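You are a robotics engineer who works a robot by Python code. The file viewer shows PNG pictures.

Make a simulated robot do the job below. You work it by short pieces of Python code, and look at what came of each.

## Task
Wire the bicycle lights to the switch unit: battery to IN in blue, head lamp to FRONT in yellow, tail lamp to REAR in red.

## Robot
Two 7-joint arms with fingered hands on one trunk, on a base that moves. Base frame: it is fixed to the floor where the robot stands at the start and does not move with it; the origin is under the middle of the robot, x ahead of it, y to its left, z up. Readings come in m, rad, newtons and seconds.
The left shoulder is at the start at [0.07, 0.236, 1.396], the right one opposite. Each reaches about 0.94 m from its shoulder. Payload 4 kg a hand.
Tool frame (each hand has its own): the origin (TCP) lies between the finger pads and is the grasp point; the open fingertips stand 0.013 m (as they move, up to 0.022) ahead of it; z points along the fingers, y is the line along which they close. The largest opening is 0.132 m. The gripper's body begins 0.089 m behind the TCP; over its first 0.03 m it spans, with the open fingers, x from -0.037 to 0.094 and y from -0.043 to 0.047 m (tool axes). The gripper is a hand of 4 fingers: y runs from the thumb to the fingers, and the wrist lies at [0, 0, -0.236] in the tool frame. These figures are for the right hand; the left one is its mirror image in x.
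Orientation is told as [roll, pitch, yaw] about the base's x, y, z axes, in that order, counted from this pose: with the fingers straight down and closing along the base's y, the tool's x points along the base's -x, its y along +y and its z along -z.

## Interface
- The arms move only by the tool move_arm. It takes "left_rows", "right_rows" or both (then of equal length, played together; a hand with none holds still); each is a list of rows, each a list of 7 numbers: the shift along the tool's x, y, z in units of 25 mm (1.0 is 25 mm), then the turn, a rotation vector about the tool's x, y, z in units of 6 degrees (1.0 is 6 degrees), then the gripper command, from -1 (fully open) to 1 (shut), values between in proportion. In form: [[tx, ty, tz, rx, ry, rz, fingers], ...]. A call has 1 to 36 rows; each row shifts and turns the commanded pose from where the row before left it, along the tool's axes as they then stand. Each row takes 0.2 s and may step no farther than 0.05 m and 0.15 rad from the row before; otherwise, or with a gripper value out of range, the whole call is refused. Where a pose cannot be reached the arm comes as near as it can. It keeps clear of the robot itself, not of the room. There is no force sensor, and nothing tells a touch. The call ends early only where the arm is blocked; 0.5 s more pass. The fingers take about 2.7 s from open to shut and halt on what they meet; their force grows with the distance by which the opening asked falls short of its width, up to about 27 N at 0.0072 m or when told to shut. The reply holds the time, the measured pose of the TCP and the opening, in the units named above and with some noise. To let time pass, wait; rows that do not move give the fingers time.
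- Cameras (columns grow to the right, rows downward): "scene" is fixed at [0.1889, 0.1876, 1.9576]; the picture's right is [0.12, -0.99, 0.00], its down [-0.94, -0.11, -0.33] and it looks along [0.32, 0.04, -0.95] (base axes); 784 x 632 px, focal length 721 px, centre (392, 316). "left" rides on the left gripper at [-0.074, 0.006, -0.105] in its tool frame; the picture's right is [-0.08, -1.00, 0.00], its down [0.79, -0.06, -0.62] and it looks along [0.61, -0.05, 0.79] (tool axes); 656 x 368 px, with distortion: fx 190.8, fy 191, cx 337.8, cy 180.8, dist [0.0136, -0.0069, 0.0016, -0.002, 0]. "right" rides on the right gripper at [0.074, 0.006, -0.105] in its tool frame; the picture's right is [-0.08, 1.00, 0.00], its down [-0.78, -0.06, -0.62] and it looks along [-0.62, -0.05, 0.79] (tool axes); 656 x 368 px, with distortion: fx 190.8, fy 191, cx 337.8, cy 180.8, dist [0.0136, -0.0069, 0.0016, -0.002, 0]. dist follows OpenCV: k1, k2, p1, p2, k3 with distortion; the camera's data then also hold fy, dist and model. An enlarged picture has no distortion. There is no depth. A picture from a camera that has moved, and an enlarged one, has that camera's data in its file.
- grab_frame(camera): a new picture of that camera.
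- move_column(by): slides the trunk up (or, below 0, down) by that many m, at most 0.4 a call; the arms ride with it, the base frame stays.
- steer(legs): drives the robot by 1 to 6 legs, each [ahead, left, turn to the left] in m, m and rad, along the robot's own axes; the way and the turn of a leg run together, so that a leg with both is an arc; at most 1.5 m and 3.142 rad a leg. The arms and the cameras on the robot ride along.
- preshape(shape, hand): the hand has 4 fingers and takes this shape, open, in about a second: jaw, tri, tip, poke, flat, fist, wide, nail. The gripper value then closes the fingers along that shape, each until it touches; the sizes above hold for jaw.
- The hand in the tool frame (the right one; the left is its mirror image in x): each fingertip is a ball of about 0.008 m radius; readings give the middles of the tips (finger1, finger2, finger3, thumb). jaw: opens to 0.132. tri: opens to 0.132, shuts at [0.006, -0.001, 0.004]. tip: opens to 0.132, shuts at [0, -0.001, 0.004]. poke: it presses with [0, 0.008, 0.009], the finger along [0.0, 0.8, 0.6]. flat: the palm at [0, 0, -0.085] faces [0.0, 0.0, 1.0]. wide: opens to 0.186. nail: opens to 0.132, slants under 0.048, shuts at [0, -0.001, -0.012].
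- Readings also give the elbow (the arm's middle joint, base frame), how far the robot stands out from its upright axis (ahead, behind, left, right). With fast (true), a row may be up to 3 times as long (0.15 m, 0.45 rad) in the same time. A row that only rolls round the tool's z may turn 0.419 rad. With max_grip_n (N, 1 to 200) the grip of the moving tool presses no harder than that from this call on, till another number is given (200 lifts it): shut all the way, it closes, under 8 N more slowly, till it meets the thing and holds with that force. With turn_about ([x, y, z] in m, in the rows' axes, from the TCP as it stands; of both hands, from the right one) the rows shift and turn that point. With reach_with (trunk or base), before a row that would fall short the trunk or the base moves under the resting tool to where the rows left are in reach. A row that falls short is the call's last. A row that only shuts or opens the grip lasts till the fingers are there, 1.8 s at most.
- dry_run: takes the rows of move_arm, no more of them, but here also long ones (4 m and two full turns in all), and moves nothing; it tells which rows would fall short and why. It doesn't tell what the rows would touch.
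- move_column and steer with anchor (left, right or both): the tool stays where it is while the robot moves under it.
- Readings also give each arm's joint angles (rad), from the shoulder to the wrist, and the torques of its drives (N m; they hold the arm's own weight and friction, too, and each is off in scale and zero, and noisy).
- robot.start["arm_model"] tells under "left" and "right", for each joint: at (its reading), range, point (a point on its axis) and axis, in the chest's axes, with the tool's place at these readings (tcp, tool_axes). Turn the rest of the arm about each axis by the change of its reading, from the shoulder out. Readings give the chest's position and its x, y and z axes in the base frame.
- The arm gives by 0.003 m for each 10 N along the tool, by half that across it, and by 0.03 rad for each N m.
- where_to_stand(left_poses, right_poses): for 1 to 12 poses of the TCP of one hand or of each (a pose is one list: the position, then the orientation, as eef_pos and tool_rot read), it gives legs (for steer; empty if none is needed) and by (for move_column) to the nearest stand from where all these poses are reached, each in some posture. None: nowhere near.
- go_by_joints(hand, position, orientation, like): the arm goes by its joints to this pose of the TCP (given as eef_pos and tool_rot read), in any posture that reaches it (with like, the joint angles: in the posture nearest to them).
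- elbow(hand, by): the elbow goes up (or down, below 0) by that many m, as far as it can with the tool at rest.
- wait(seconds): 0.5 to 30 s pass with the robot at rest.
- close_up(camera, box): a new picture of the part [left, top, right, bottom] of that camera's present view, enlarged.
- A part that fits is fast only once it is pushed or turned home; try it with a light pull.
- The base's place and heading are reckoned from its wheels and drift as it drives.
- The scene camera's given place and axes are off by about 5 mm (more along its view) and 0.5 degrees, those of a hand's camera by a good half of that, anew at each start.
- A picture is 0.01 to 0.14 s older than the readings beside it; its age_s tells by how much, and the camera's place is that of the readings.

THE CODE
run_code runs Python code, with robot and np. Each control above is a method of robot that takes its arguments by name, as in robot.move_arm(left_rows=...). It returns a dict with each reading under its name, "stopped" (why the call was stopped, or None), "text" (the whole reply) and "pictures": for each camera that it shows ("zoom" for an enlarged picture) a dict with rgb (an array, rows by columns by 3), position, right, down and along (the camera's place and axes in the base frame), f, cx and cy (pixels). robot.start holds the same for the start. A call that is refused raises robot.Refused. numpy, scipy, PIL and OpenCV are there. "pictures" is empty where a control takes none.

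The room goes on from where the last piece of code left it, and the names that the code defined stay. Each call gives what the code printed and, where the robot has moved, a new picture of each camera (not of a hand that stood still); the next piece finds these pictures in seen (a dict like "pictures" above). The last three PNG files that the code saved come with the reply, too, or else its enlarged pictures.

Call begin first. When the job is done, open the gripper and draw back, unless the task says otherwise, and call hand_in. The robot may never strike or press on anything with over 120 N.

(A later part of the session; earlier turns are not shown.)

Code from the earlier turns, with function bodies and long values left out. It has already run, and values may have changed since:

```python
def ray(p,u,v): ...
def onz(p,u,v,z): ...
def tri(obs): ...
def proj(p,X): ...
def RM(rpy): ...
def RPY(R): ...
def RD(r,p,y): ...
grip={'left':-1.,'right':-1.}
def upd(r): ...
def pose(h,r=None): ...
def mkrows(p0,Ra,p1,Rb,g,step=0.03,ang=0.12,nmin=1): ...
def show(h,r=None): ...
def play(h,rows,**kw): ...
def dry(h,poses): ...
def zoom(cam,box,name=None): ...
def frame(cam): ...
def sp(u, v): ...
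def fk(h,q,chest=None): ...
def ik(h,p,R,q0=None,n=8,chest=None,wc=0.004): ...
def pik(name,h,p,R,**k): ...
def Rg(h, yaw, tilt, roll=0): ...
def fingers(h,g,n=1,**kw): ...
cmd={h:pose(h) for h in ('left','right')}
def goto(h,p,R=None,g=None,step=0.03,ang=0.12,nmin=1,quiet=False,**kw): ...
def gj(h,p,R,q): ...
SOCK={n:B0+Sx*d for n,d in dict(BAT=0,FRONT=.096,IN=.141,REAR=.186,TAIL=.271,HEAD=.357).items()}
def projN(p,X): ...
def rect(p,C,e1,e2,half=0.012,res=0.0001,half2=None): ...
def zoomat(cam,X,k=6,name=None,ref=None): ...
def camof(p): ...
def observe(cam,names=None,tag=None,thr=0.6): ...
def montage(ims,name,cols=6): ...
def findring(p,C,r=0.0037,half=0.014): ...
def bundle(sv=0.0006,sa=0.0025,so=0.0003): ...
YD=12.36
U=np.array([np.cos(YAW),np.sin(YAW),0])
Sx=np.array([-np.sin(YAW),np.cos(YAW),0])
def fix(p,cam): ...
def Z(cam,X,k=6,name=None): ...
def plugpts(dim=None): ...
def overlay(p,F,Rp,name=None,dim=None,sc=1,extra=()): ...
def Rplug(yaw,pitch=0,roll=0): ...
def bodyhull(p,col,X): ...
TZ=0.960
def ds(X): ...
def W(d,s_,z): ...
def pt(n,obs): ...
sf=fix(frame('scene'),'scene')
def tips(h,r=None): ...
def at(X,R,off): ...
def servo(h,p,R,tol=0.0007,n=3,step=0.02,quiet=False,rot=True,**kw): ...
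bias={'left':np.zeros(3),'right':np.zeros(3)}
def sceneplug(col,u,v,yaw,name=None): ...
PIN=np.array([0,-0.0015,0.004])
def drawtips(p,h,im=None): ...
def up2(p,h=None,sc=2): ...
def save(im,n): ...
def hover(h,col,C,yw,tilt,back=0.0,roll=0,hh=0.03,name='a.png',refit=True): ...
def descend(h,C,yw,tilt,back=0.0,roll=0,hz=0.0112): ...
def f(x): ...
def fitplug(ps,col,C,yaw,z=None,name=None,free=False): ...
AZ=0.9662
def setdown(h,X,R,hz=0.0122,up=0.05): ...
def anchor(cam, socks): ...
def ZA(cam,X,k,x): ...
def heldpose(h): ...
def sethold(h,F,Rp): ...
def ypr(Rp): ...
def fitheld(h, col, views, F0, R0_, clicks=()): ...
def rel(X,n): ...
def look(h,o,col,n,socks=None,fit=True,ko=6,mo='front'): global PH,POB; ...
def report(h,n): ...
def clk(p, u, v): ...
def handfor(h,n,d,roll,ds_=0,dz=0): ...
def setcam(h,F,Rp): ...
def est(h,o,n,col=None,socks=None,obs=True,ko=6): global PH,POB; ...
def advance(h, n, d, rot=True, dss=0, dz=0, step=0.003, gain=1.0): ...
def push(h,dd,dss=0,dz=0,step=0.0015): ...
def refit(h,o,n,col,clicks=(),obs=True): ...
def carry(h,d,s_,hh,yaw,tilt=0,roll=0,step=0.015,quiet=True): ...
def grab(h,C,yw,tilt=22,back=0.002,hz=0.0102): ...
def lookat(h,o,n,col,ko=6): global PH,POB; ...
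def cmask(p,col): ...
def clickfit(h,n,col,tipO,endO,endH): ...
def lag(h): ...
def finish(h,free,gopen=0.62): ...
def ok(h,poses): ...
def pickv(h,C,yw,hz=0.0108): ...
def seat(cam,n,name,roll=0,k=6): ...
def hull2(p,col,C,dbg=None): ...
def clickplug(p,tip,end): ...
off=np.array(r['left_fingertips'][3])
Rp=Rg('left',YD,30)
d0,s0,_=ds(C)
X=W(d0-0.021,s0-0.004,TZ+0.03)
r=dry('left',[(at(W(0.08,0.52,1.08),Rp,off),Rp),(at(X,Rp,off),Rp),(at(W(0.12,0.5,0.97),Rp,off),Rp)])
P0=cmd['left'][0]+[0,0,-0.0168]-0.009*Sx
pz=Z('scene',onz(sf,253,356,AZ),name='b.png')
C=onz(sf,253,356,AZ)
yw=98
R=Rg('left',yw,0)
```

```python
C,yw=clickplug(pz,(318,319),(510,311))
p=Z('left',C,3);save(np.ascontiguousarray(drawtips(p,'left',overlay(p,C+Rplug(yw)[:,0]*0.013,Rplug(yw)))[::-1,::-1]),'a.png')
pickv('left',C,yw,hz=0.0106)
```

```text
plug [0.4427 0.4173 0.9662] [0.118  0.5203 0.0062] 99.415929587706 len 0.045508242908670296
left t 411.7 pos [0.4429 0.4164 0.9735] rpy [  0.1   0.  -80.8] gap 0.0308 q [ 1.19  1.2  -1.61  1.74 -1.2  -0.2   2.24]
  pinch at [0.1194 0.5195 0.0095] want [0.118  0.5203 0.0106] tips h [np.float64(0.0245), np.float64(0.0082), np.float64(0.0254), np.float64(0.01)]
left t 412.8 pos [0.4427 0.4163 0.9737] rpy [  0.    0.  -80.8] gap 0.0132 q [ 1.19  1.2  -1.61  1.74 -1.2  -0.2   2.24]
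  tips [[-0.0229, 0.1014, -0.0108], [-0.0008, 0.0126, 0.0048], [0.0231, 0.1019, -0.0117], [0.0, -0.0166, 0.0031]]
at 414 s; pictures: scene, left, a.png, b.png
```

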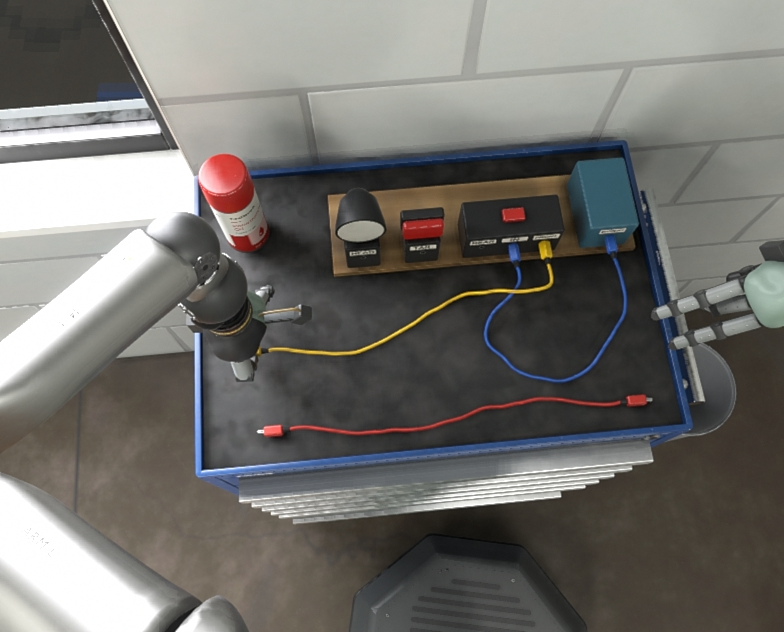

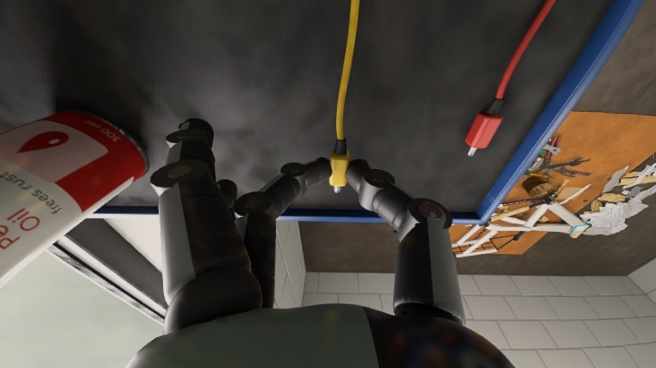

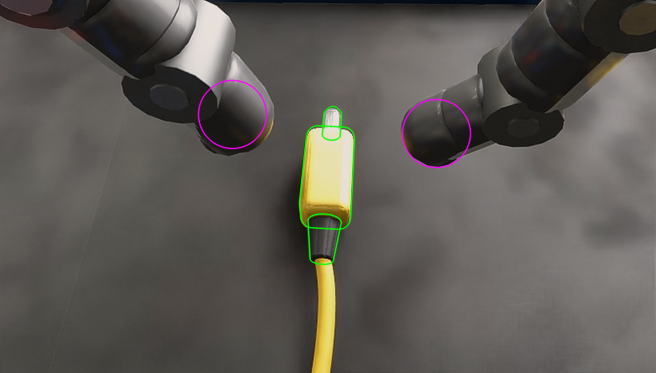

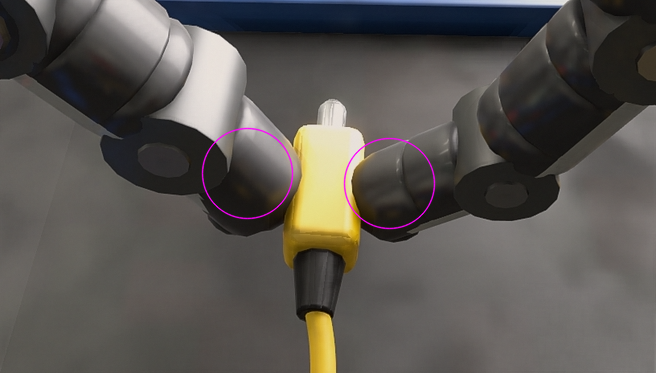

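```python
for d_,s_,y_ in [(0.10,0.33,25),(0.10,0.33,40),(0.10,0.32,30)]:
    Rr=Rg('right',y_,22);Cc=W(d_,s_,0.97)
    print(d_,s_,y_,ok('right',[(W(0.14,0.1,1.09),Rg('right',20,22)),(at(Cc+[0,0,0.05],Rr,PIN),Rr),(at(Cc,Rr,PIN),Rr)]))
carry('left',0.16,0.46,0.045,70)
carry('left',0.15,0.37,0.045,30)
carry('left',0.10,0.32,0.035,25)
setdown('left',W(0.095,0.32,0),Rg('left',25,0),hz=0.0118,up=0.07)
goto('left',W(0.13,0.62,1.10),Rg('left',-50,30),g=-1)
upd(robot.preshape(shape='jaw',hand='left'))
pz=Z('scene',W(0.095,0.32,AZ),name='a.png')
```

```text
0.1 0.33 25 OK
0.1 0.33 40 OK
0.1 0.32 30 OK
left t 422.1 pos [0.5091 0.2263 0.976 ] rpy [  -0.1    0.5 -154.9] gap 0.0109 q [ 1.37  0.71 -1.8   1.66 -1.22 -0.19  1.37]
    err mm [ 4.2 -2.1  0.9] deg [ 0.32 -0.42  0.13]
left t 424.0 pos [0.5094 0.2262 0.9762] rpy [  -0.1    0.5 -154.9] gap 0.0293 q [ 1.37  0.71 -1.8   1.66 -1.22 -0.19  1.37]
  tips [[-0.0228, 0.101, -0.0109], [-0.0003, 0.0219, 0.0047], [0.0224, 0.1014, -0.0102], [-0.0001, -0.0228, 0.0036]]
left t 429.1 pos [0.4101 0.5099 1.1036] rpy [ -0.5  30.  130. ] gap 0.1321 q [ 1.7   1.79 -1.89  1.81 -1.03  0.31 -0.81]
    err mm [ 0.5 -2.2  3.6] deg [ 0.24 -0.32  0.23]
at 430 s; pictures: scene, left, a.png
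```

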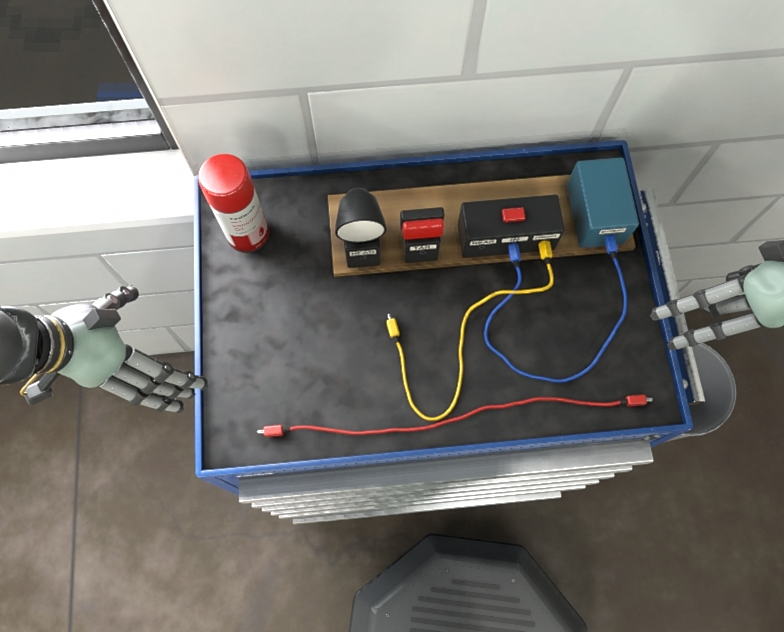

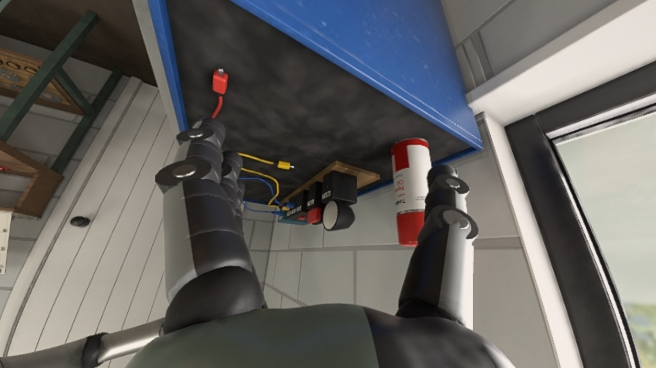

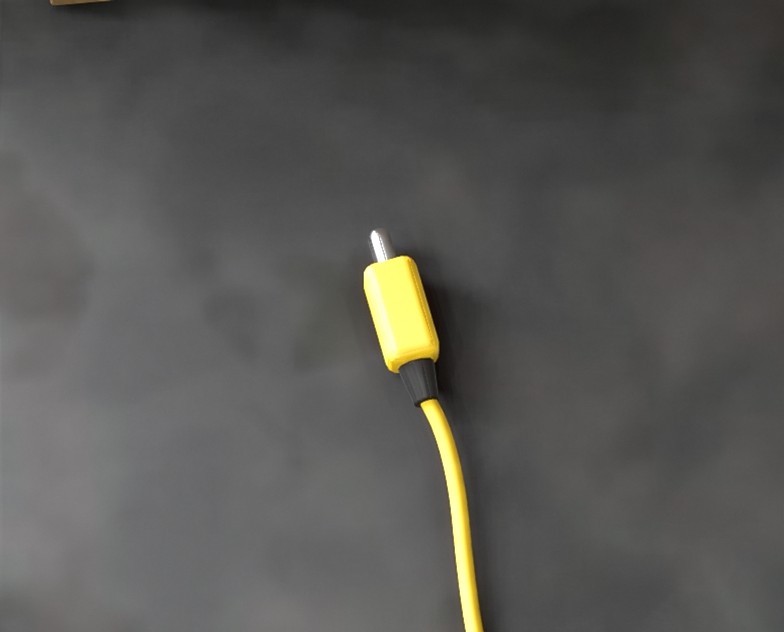

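```python
C,yw=fitplug([pz],'yellow',W(0.095,0.32,AZ),22)
grip['right']=0.55
R=Rg('right',yw,22)
path=[(W(0.14,0.1,1.09),Rg('right',20,22)),(at(C+[0,0,0.06],R,PIN),R),(at(C,R,PIN),R)]
for ro in (8,12,18): print(ro,ok('right',path+[(W(0.06,0.354,1.015),Rg('right',YD,22,ro)),(W(0.008,0.354,1.015),Rg('right',YD,22,ro))]))
if ok('right',path)=='OK':
    goto('right',*path[0]);goto('right',*path[1])
    C2,yw2=hover('right','yellow',C,yw,22,back=0.002)
```

```text
plug yellow C [0.5079 0.2275 0.9662] dsh [0.0948 0.321  0.0062] yaw 22.0 res 0.72
8 right hand would fall short: row 16, 17, 18 (row 16: the arm would meet the robot's body; short by 0.011 m and 0.035 rad; no clear
12 right hand would fall short: row 18 (row 18: the arm would meet the robot's body; short by 0.025 m and 0.0 rad; the last pose is i
18 OK
right t 432.0 pos [0.5151 0.0015 1.0902] rpy [ -0.2 -22.3  19.9] gap 0.0312 q [ 1.62  0.31 -1.84  1.92 -1.2  -0.41  1.23]
    err mm [ 4.  -0.5  0.2] deg [-0.1  -0.34 -0.2 ]
right t 434.2 pos [0.5099 0.2269 1.0288] rpy [ -0.1 -21.9  21.9] gap 0.0312 q [ 1.47 -0.35 -1.89  1.18 -1.11 -0.34  1.14]
    err mm [ 3.9 -1.4 -1.1] deg [-0.09  0.08 -0.12]
right t 436.5 pos [0.5047 0.2277 0.9937] rpy [  0.1 -21.9  21.9] gap 0.0312 q [ 1.39 -0.36 -1.92  1.13 -1.07 -0.38  1.09]
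    err mm [ 0.6  0.1 -0. ] deg [ 0.01  0.12 -0.08] cmd off [-2.2  1.1  1.5]
plug yellow C [0.5093 0.2275 0.9662] dsh [0.0935 0.3206 0.0062] yaw 21.0 res 0.82
at 437 s; pictures: scene, right, a.png
```

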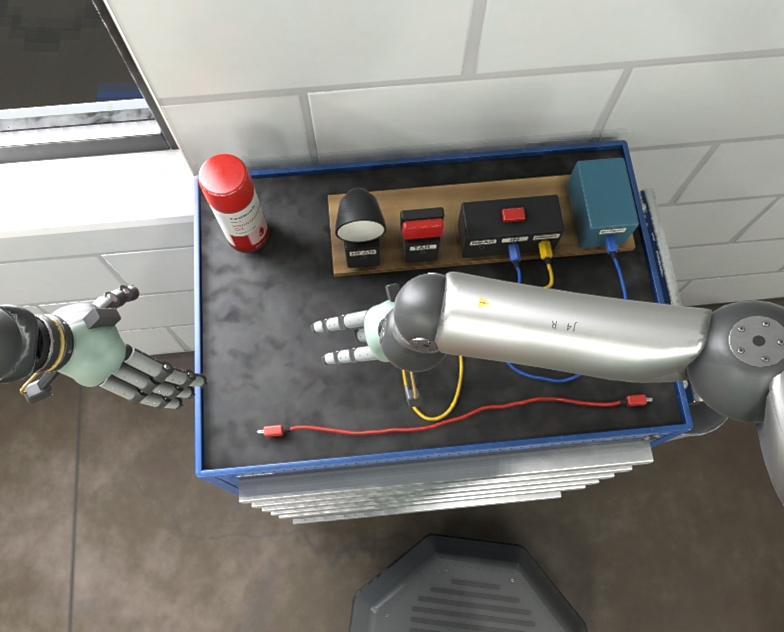

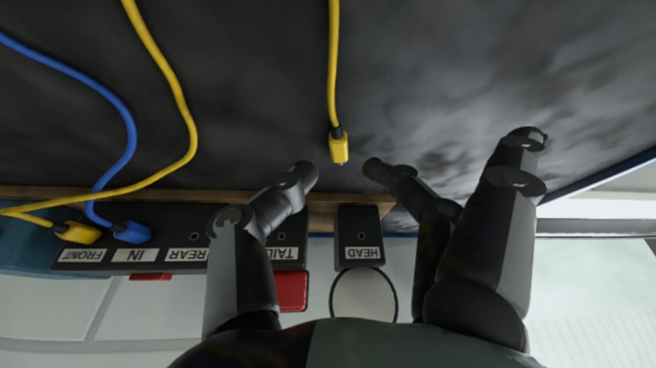

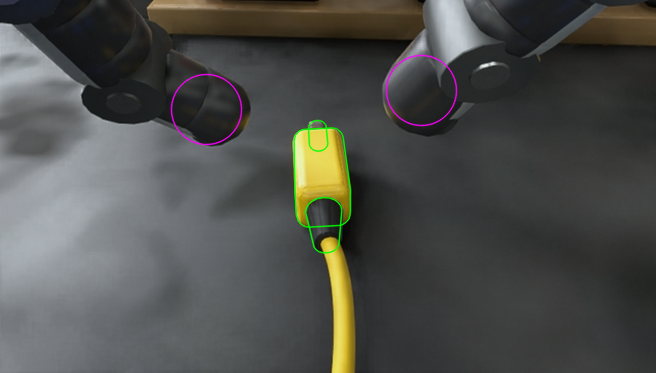

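```python
C=(C+C2)/2;yw=21.5
grab('right',C,yw,tilt=22,hz=0.0102)
p,R=handfor('right','HEAD',0.04,22)
goto('right',cmd['right'][0]+[0,0,0.01],step=0.01,quiet=True)
goto('right',p-0.02*U+bias['right'],R,step=0.01,ang=0.08)
servo('right',p,R,step=0.008,n=1)
print([ds(t_) for t_ in tips('right')])
goto('left',W(0.10,0.58,1.035),Rg('left',-58,40))
print([ds(t_) for t_ in tips('left')])
F,Rp=lookat('right','left','HEAD','yellow')
save(up2(Z('left',SOCK['HEAD']+[0,0,0.05]-0.02*U,2.5)),'c.png')
```

```text
right t 440.0 pos [0.5053 0.2288 0.9751] rpy [ -0.1 -21.9  21.5] gap 0.0315 q [ 1.34 -0.37 -1.92  1.08 -1.05 -0.41  1.05]
  pinch at [0.0954 0.3216 0.0114] want [0.0962 0.3205 0.0102] tips h [np.float64(0.0142), np.float64(0.0106), np.float64(0.0351), np.float64(0.0127)]
right t 441.3 pos [0.5056 0.2277 0.9763] rpy [ -0.3 -21.9  21.5] gap 0.0074 q [ 1.34 -0.37 -1.92  1.07 -1.05 -0.41  1.05]
  tips [[0.0235, 0.0995, -0.0087], [0.0001, 0.0116, 0.0062], [-0.0237, 0.1029, -0.0122], [0.0002, -0.0171, 0.0044]]
right t 443.7 pos [0.504  0.2279 0.9982] rpy [ -0.1 -21.8  21.4] gap 0.0086 q [ 1.37 -0.35 -1.88  1.13 -1.1  -0.41  1.08]
  tips [[0.0231, 0.0828, 0.0023], [-0.0001, 0.0107, 0.0054], [-0.023, 0.0847, 0.0008], [-0.0003, -0.0148, 0.003]]
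right t 446.3 pos [0.5196 0.2627 1.0173] rpy [ 23.4 -20.3   3.6] gap 0.0086 q [ 1.3  -0.17 -1.76  1.24 -0.83 -0.41  1.11]
    err mm [ 3.3 -0.8 -1.8] deg [-0.05 -0.26 -0.2 ]
right t 447.3 pos [0.5385 0.2664 1.0177] rpy [ 23.4 -20.3   3.7] gap 0.0086 q [ 1.3  -0.19 -1.75  1.16 -0.82 -0.36  1.06]
    err mm [-0.1 -0.4  0.1] deg [-0.05 -0.26 -0.09] cmd off [-2.8  1.   1.5]
[array([0.0769, 0.4285, 0.0757]), array([0.0545, 0.3642, 0.0571]), array([0.0342, 0.4229, 0.0922]), array([0.0553, 0.3397, 0.0497])]
left t 448.4 pos [0.4497 0.477  1.036 ] rpy [ -0.3  40.1 121.8] gap 0.1321 q [ 1.59  1.59 -2.12  1.62 -0.61  0.54 -0.88]
    err mm [ 2.3 -2.4  1. ] deg [ 0.05 -0.28 -0.03]
[array([0.173 , 0.5659, 0.057 ]), array([0.1673, 0.5494, 0.0721]), array([0.1607, 0.5331, 0.0863]), array([0.0259, 0.6001, 0.0731])]
  anchor right [('REAR', 0.96), ('HEAD', 0.97)] [-0.  -0.3  0.9 -0.7 -3.  -1.5]
  anchor left [('TAIL', 0.74), ('HEAD', 0.69)] [-0.   0.  -0.1 -0.2  0.1 -0.2]
  fit: moved [-3.9 -3.4 -0. ] ypr [11.6 -4.1 18.9] res 0.41
  face d,s,z [44.6 -2.7  0.4] tip [35.7 -2.8 -0.2] ypr [11.6 -4.1 18.9]
at 449 s; pictures: scene, right, left, a.png, b.png, c.png
```

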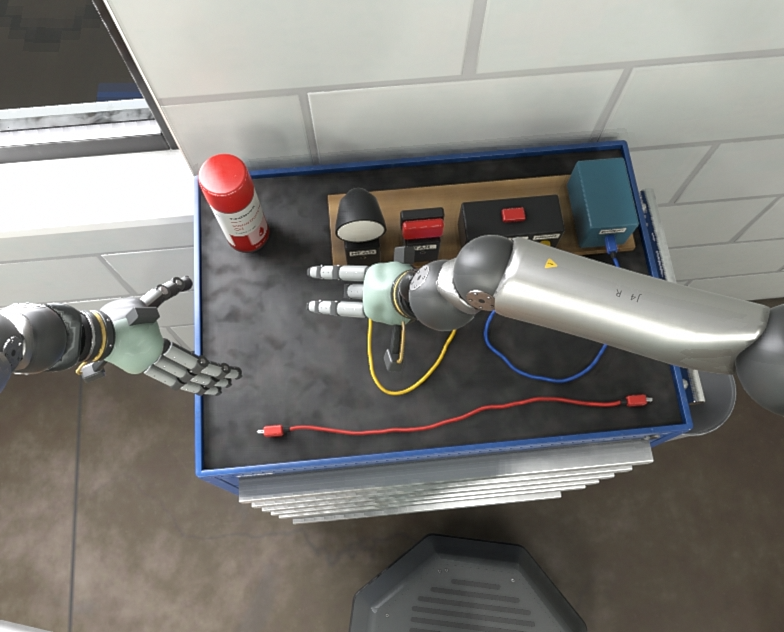

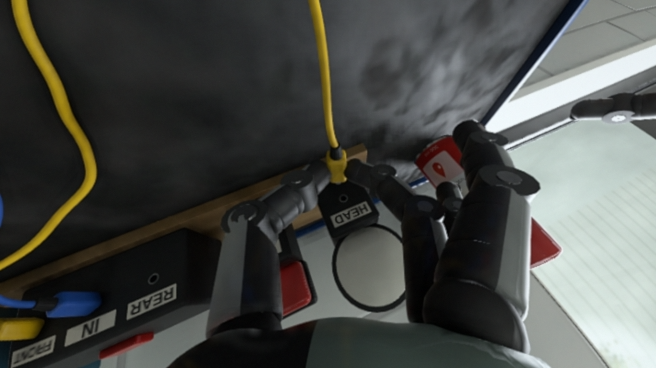

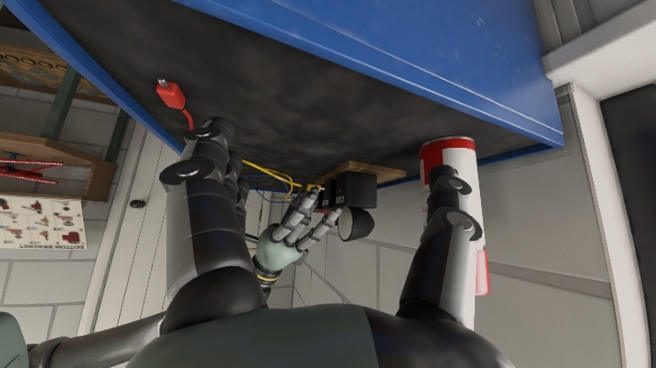

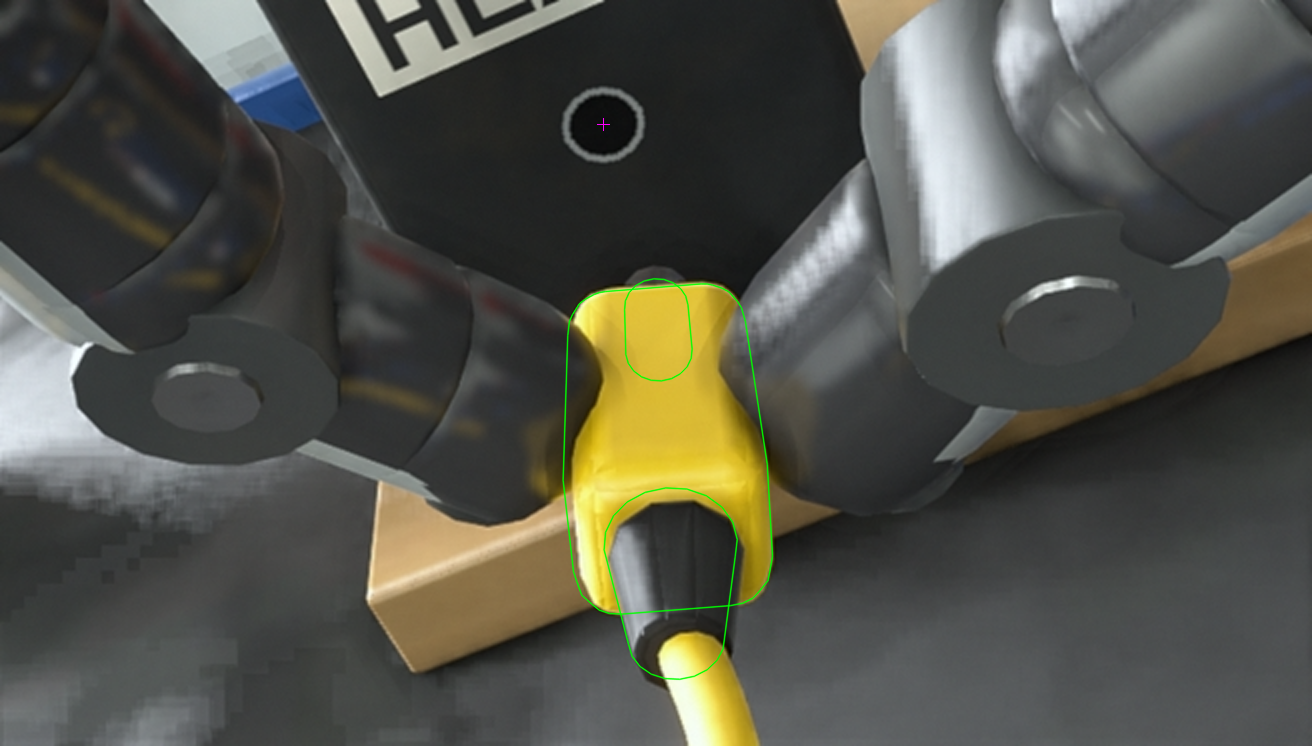

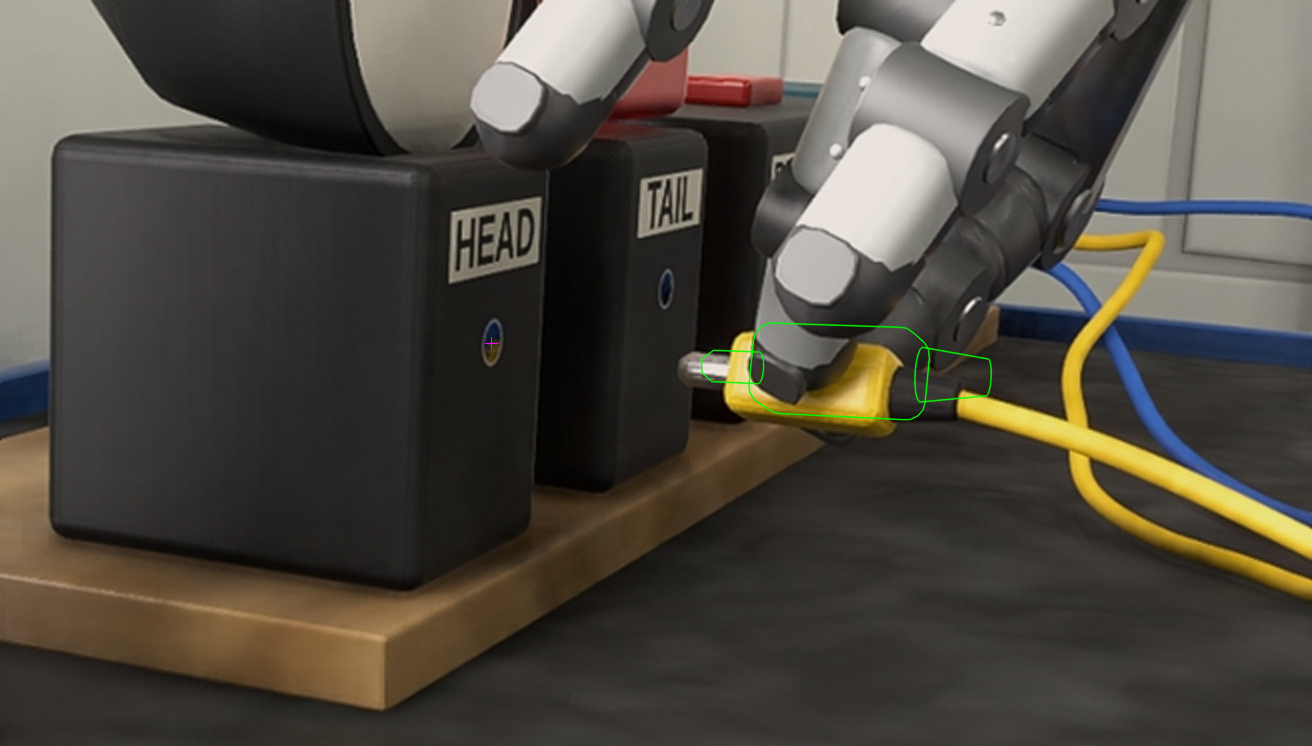

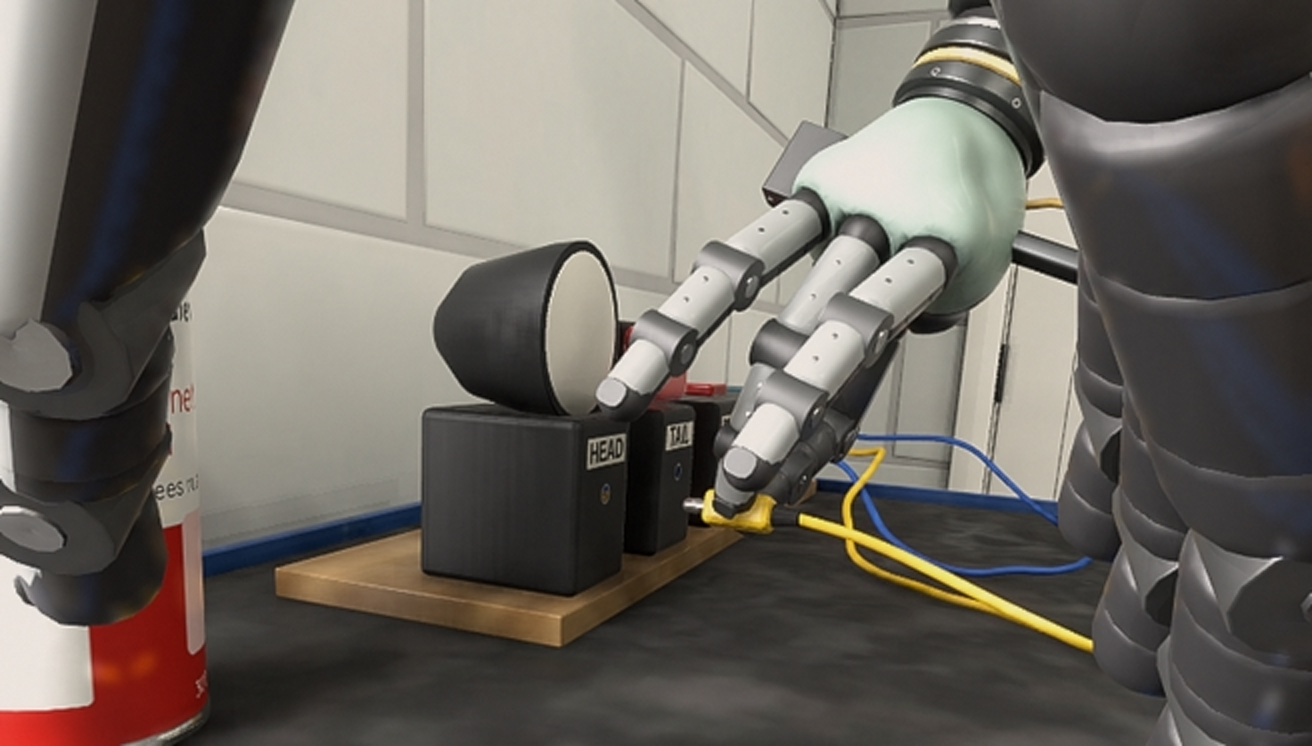

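```python
F,Rp=clickfit('right','HEAD','yellow',(680,369),(958,404),(685,655))
advance('right','HEAD',0.028)
est('right','left','HEAD',obs=False)
advance('right','HEAD',0.020,rot=False)
est('right','left','HEAD',obs=False)
advance('right','HEAD',0.013,rot=False,gain=0.7)
F,Rp=est('right','left','HEAD');lag('right')
```

```text
fit: moved [ 3.7  1.4 -1.6] ypr [11.   0.3 20.2] res 0.42
  fit: moved [ 0.  0. -0.] ypr [11.   0.4 20.3] res 0.38
  face d,s,z [40.8 -2.1 -1.2] tip [31.8 -2.3 -1.1] ypr [11.   0.4 20.3]
right t 450.2 pos [0.5519 0.2701 1.0201] rpy [ 23.1 -19.7   4.8] gap 0.0086 q [ 1.31 -0.22 -1.75  1.08 -0.82 -0.3   1.02]
  anchor right [('REAR', 0.97), ('HEAD', 0.97)] [ 0.7 -0.1  0.9 -0.3 -3.4  0.3]
  face d,s,z [28.   0.6  0.4] tip [19.   0.5  0.3] ypr [12.1 -0.3 20.3]
right t 451.3 pos [0.5581 0.2734 1.0197] rpy [ 23.1 -19.8   4.9] gap 0.0086 q [ 1.31 -0.23 -1.75  1.03 -0.82 -0.28  1.  ]
  anchor right [('REAR', 0.96), ('HEAD', 0.93)] [-0.2 -0.3  0.4 -1.8 -1.  -0.9]
  face d,s,z [19.8  0.3 -0.3] tip [10.8  0.2 -0.4] ypr [11.9 -0.4 20.2]
right t 452.4 pos [0.5668 0.2728 1.0196] rpy [ 23.1 -19.9   4.9] gap 0.0086 q [ 1.31 -0.25 -1.75  1.   -0.81 -0.26  0.98]
  anchor right [('REAR', 0.96)] [ 0.2 -0.1  0.6 -1.4 -2.2  0.3]
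  anchor left [('HEAD', 0.75)] [-0.  -0.  -0.   0.2  0.2 -0.1]
  face d,s,z [12.9 -0.4 -0.4] tip [ 3.9 -0.5 -0.5] ypr [12.  -0.4 20.2]
  lag u,s,z [ 3.7 -2.7 -0.7] tq [21.09, -4.48, 8.19, 0.66, 1.21, -0.17, -0.11]
at 453 s; pictures: scene, right, a.png, b.png
```

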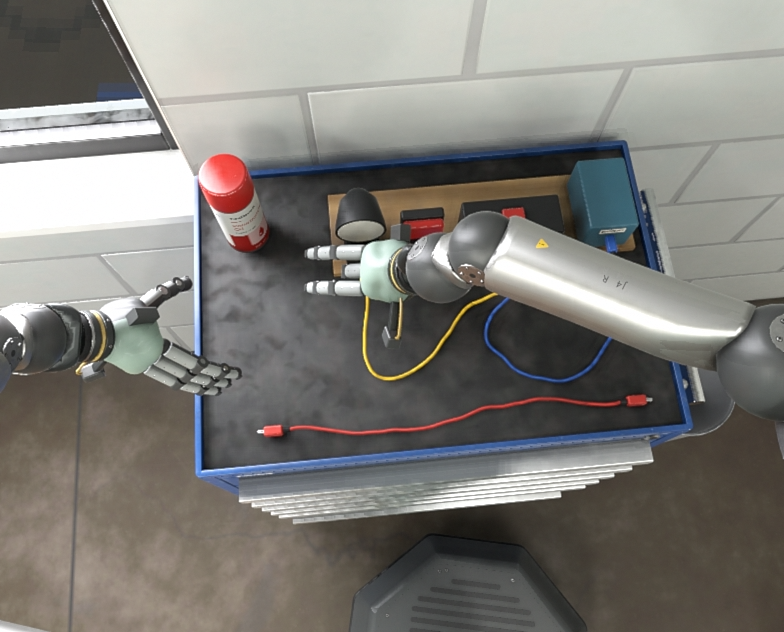

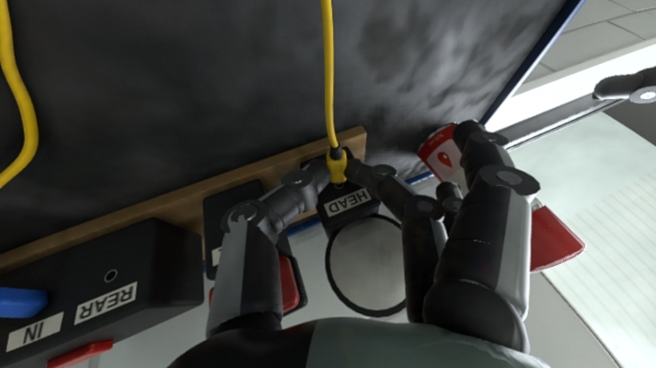

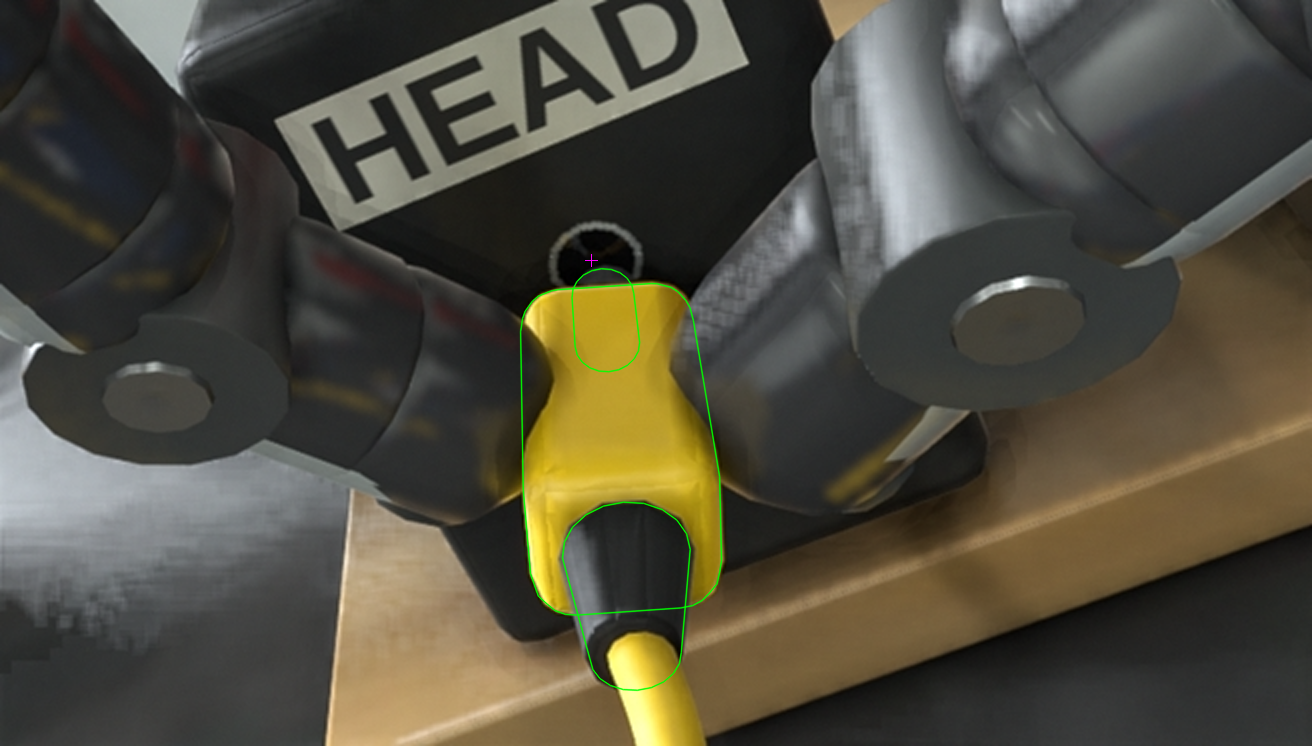

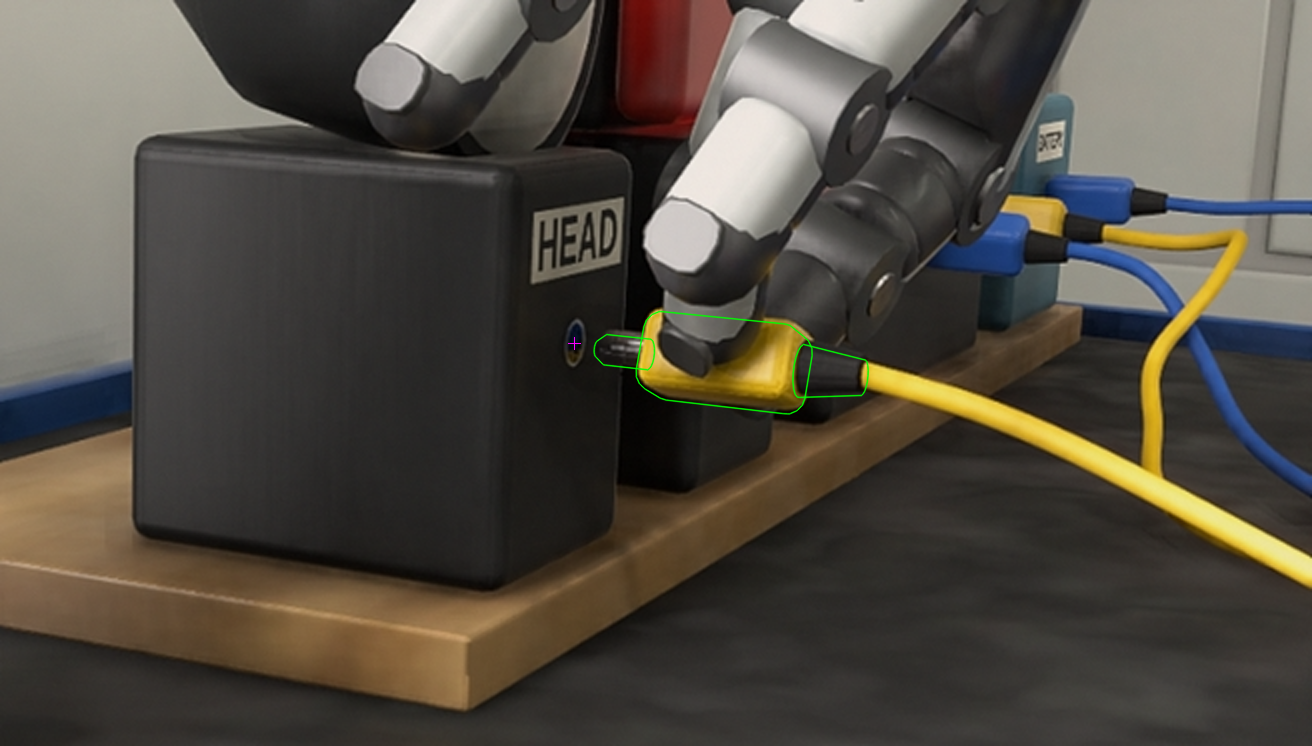

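```python
push('right',0.0075)
est('right','left','HEAD',obs=False)
push('right',0.005,0,-0.0003)
push('right',0.003,0,-0.0002)
F,Rp=est('right','left','HEAD')
```

```text
right t 454.0 pos [0.5717 0.2756 1.0196] rpy [ 23.3 -19.7   4.9] gap 0.0086 q [ 1.31 -0.26 -1.74  0.96 -0.81 -0.24  0.96]
  lag u,s,z [ 1.6 -1.  -0.7] tq [22.02, -2.51, 7.57, -0.92, 1.34, -0.59, -0.08] tips [[-0.0001, 0.0107, 0.0054], [-0.0003, -0.0148, 0.003]]
  anchor right [('REAR', 0.97)] [ 0.2  0.   0.4 -0.8 -1.5  0.5]
  face d,s,z [ 7.  -0.3  0.1] tip [-2.  -0.3  0. ] ypr [12.1 -0.5 20.2]
right t 455.3 pos [0.5742 0.2748 1.0196] rpy [ 23.2 -19.6   5. ] gap 0.0088 q [ 1.31 -0.27 -1.74  0.93 -0.81 -0.22  0.95]
  lag u,s,z [-1.2 -2.3 -0.4] tq [24.32, -1.01, 7.25, -1.64, 2.27, -1.33, -0.11] tips [[-0.0001, 0.0107, 0.0054], [0.0002, -0.0136, 0.0035]]
right t 456.1 pos [0.5764 0.277  1.0191] rpy [ 23.1 -19.5   5. ] gap 0.0088 q [ 1.31 -0.28 -1.74  0.91 -0.81 -0.22  0.94]
  lag u,s,z [-1.6 -0.6 -0.7] tq [25.51, -1.18, 7.88, -3.25, 3.01, -1.77, -0.17] tips [[-0.0001, 0.0107, 0.0054], [0.0002, -0.0136, 0.0035]]
  anchor right [('REAR', 0.96)] [-0.1 -0.1  0.1 -0.4 -0.2 -0.5]
  anchor left [] [0. 0. 0. 0. 0. 0.]
  face d,s,z [ 2.7 -0.1  0.2] tip [-6.3 -0.2  0.1] ypr [12.1 -0.8 20.1]
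at 456 s; pictures: scene, right, a.png, b.png
```

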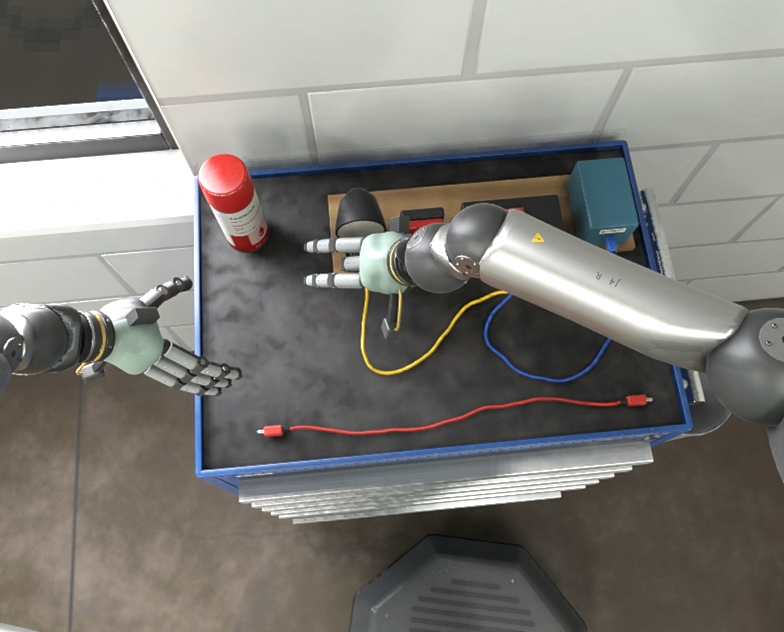

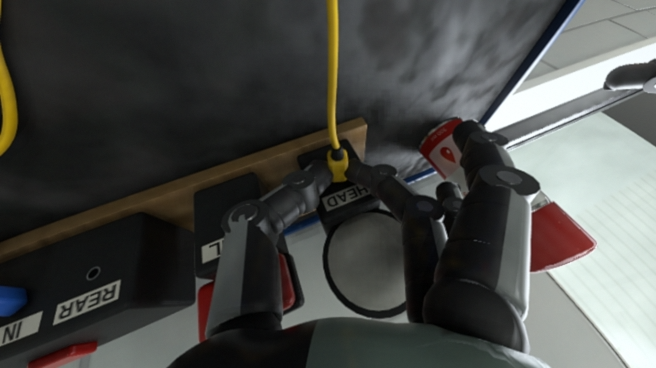

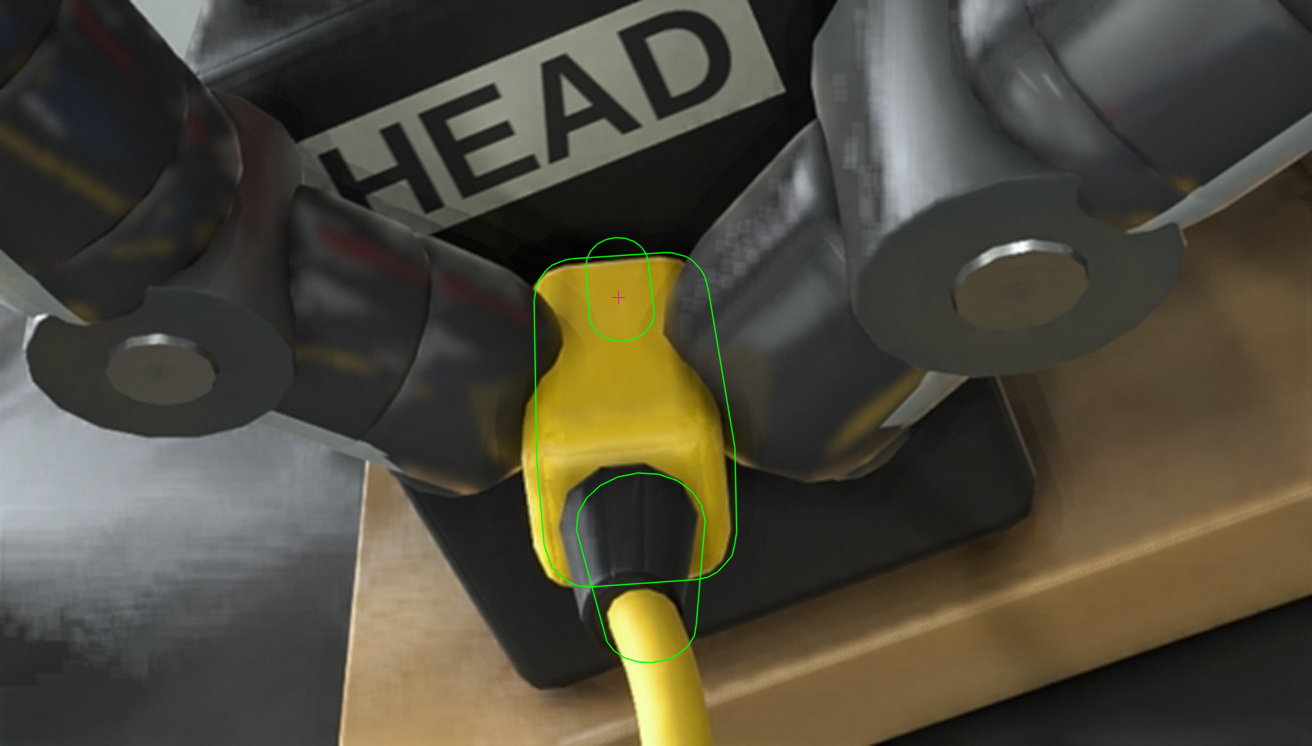

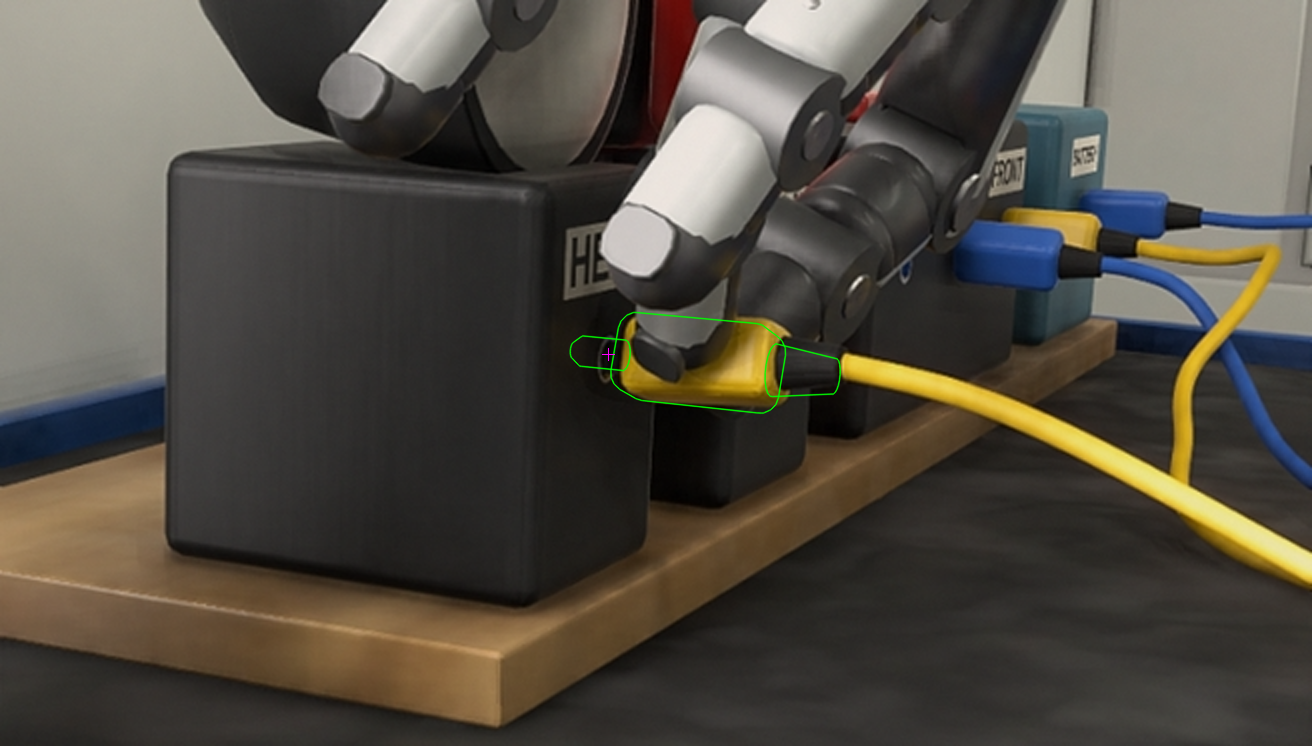

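```python
push('right',0.002,0,-0.0005)
push('right',0.002)
F,Rp=est('right','left','HEAD')
```

```text
right t 456.9 pos [0.5793 0.2765 1.0176] rpy [ 23.1 -19.5   5. ] gap 0.0088 q [ 1.31 -0.29 -1.75  0.89 -0.81 -0.21  0.93]
  lag u,s,z [-0.8 -1.8 -1.7] tq [24.05, -1.27, 7.25, -2.27, 2.73, -1.63, -0.12] tips [[-0.0001, 0.0107, 0.0054], [0.0002, -0.0136, 0.0035]]
right t 457.5 pos [0.5797 0.2766 1.0178] rpy [ 23.1 -19.5   5. ] gap 0.0088 q [ 1.31 -0.29 -1.75  0.88 -0.81 -0.2   0.93]
  lag u,s,z [-2.4 -1.7 -1.5] tq [25.07, -1.79, 7.76, -3.44, 3.06, -1.61, -0.17] tips [[-0.0001, 0.0107, 0.0054], [0.0002, -0.0136, 0.0035]]
  anchor right [('REAR', 0.96)] [-0.1 -0.3  0.2 -1.  -0.5 -1.2]
  anchor left [] [0. 0. 0. 0. 0. 0.]
  face d,s,z [-1.3 -0.1 -0.5] tip [-10.3  -0.1  -0.6] ypr [12.2 -0.6 20.2]
at 458 s; pictures: scene, right, a.png, b.png
```

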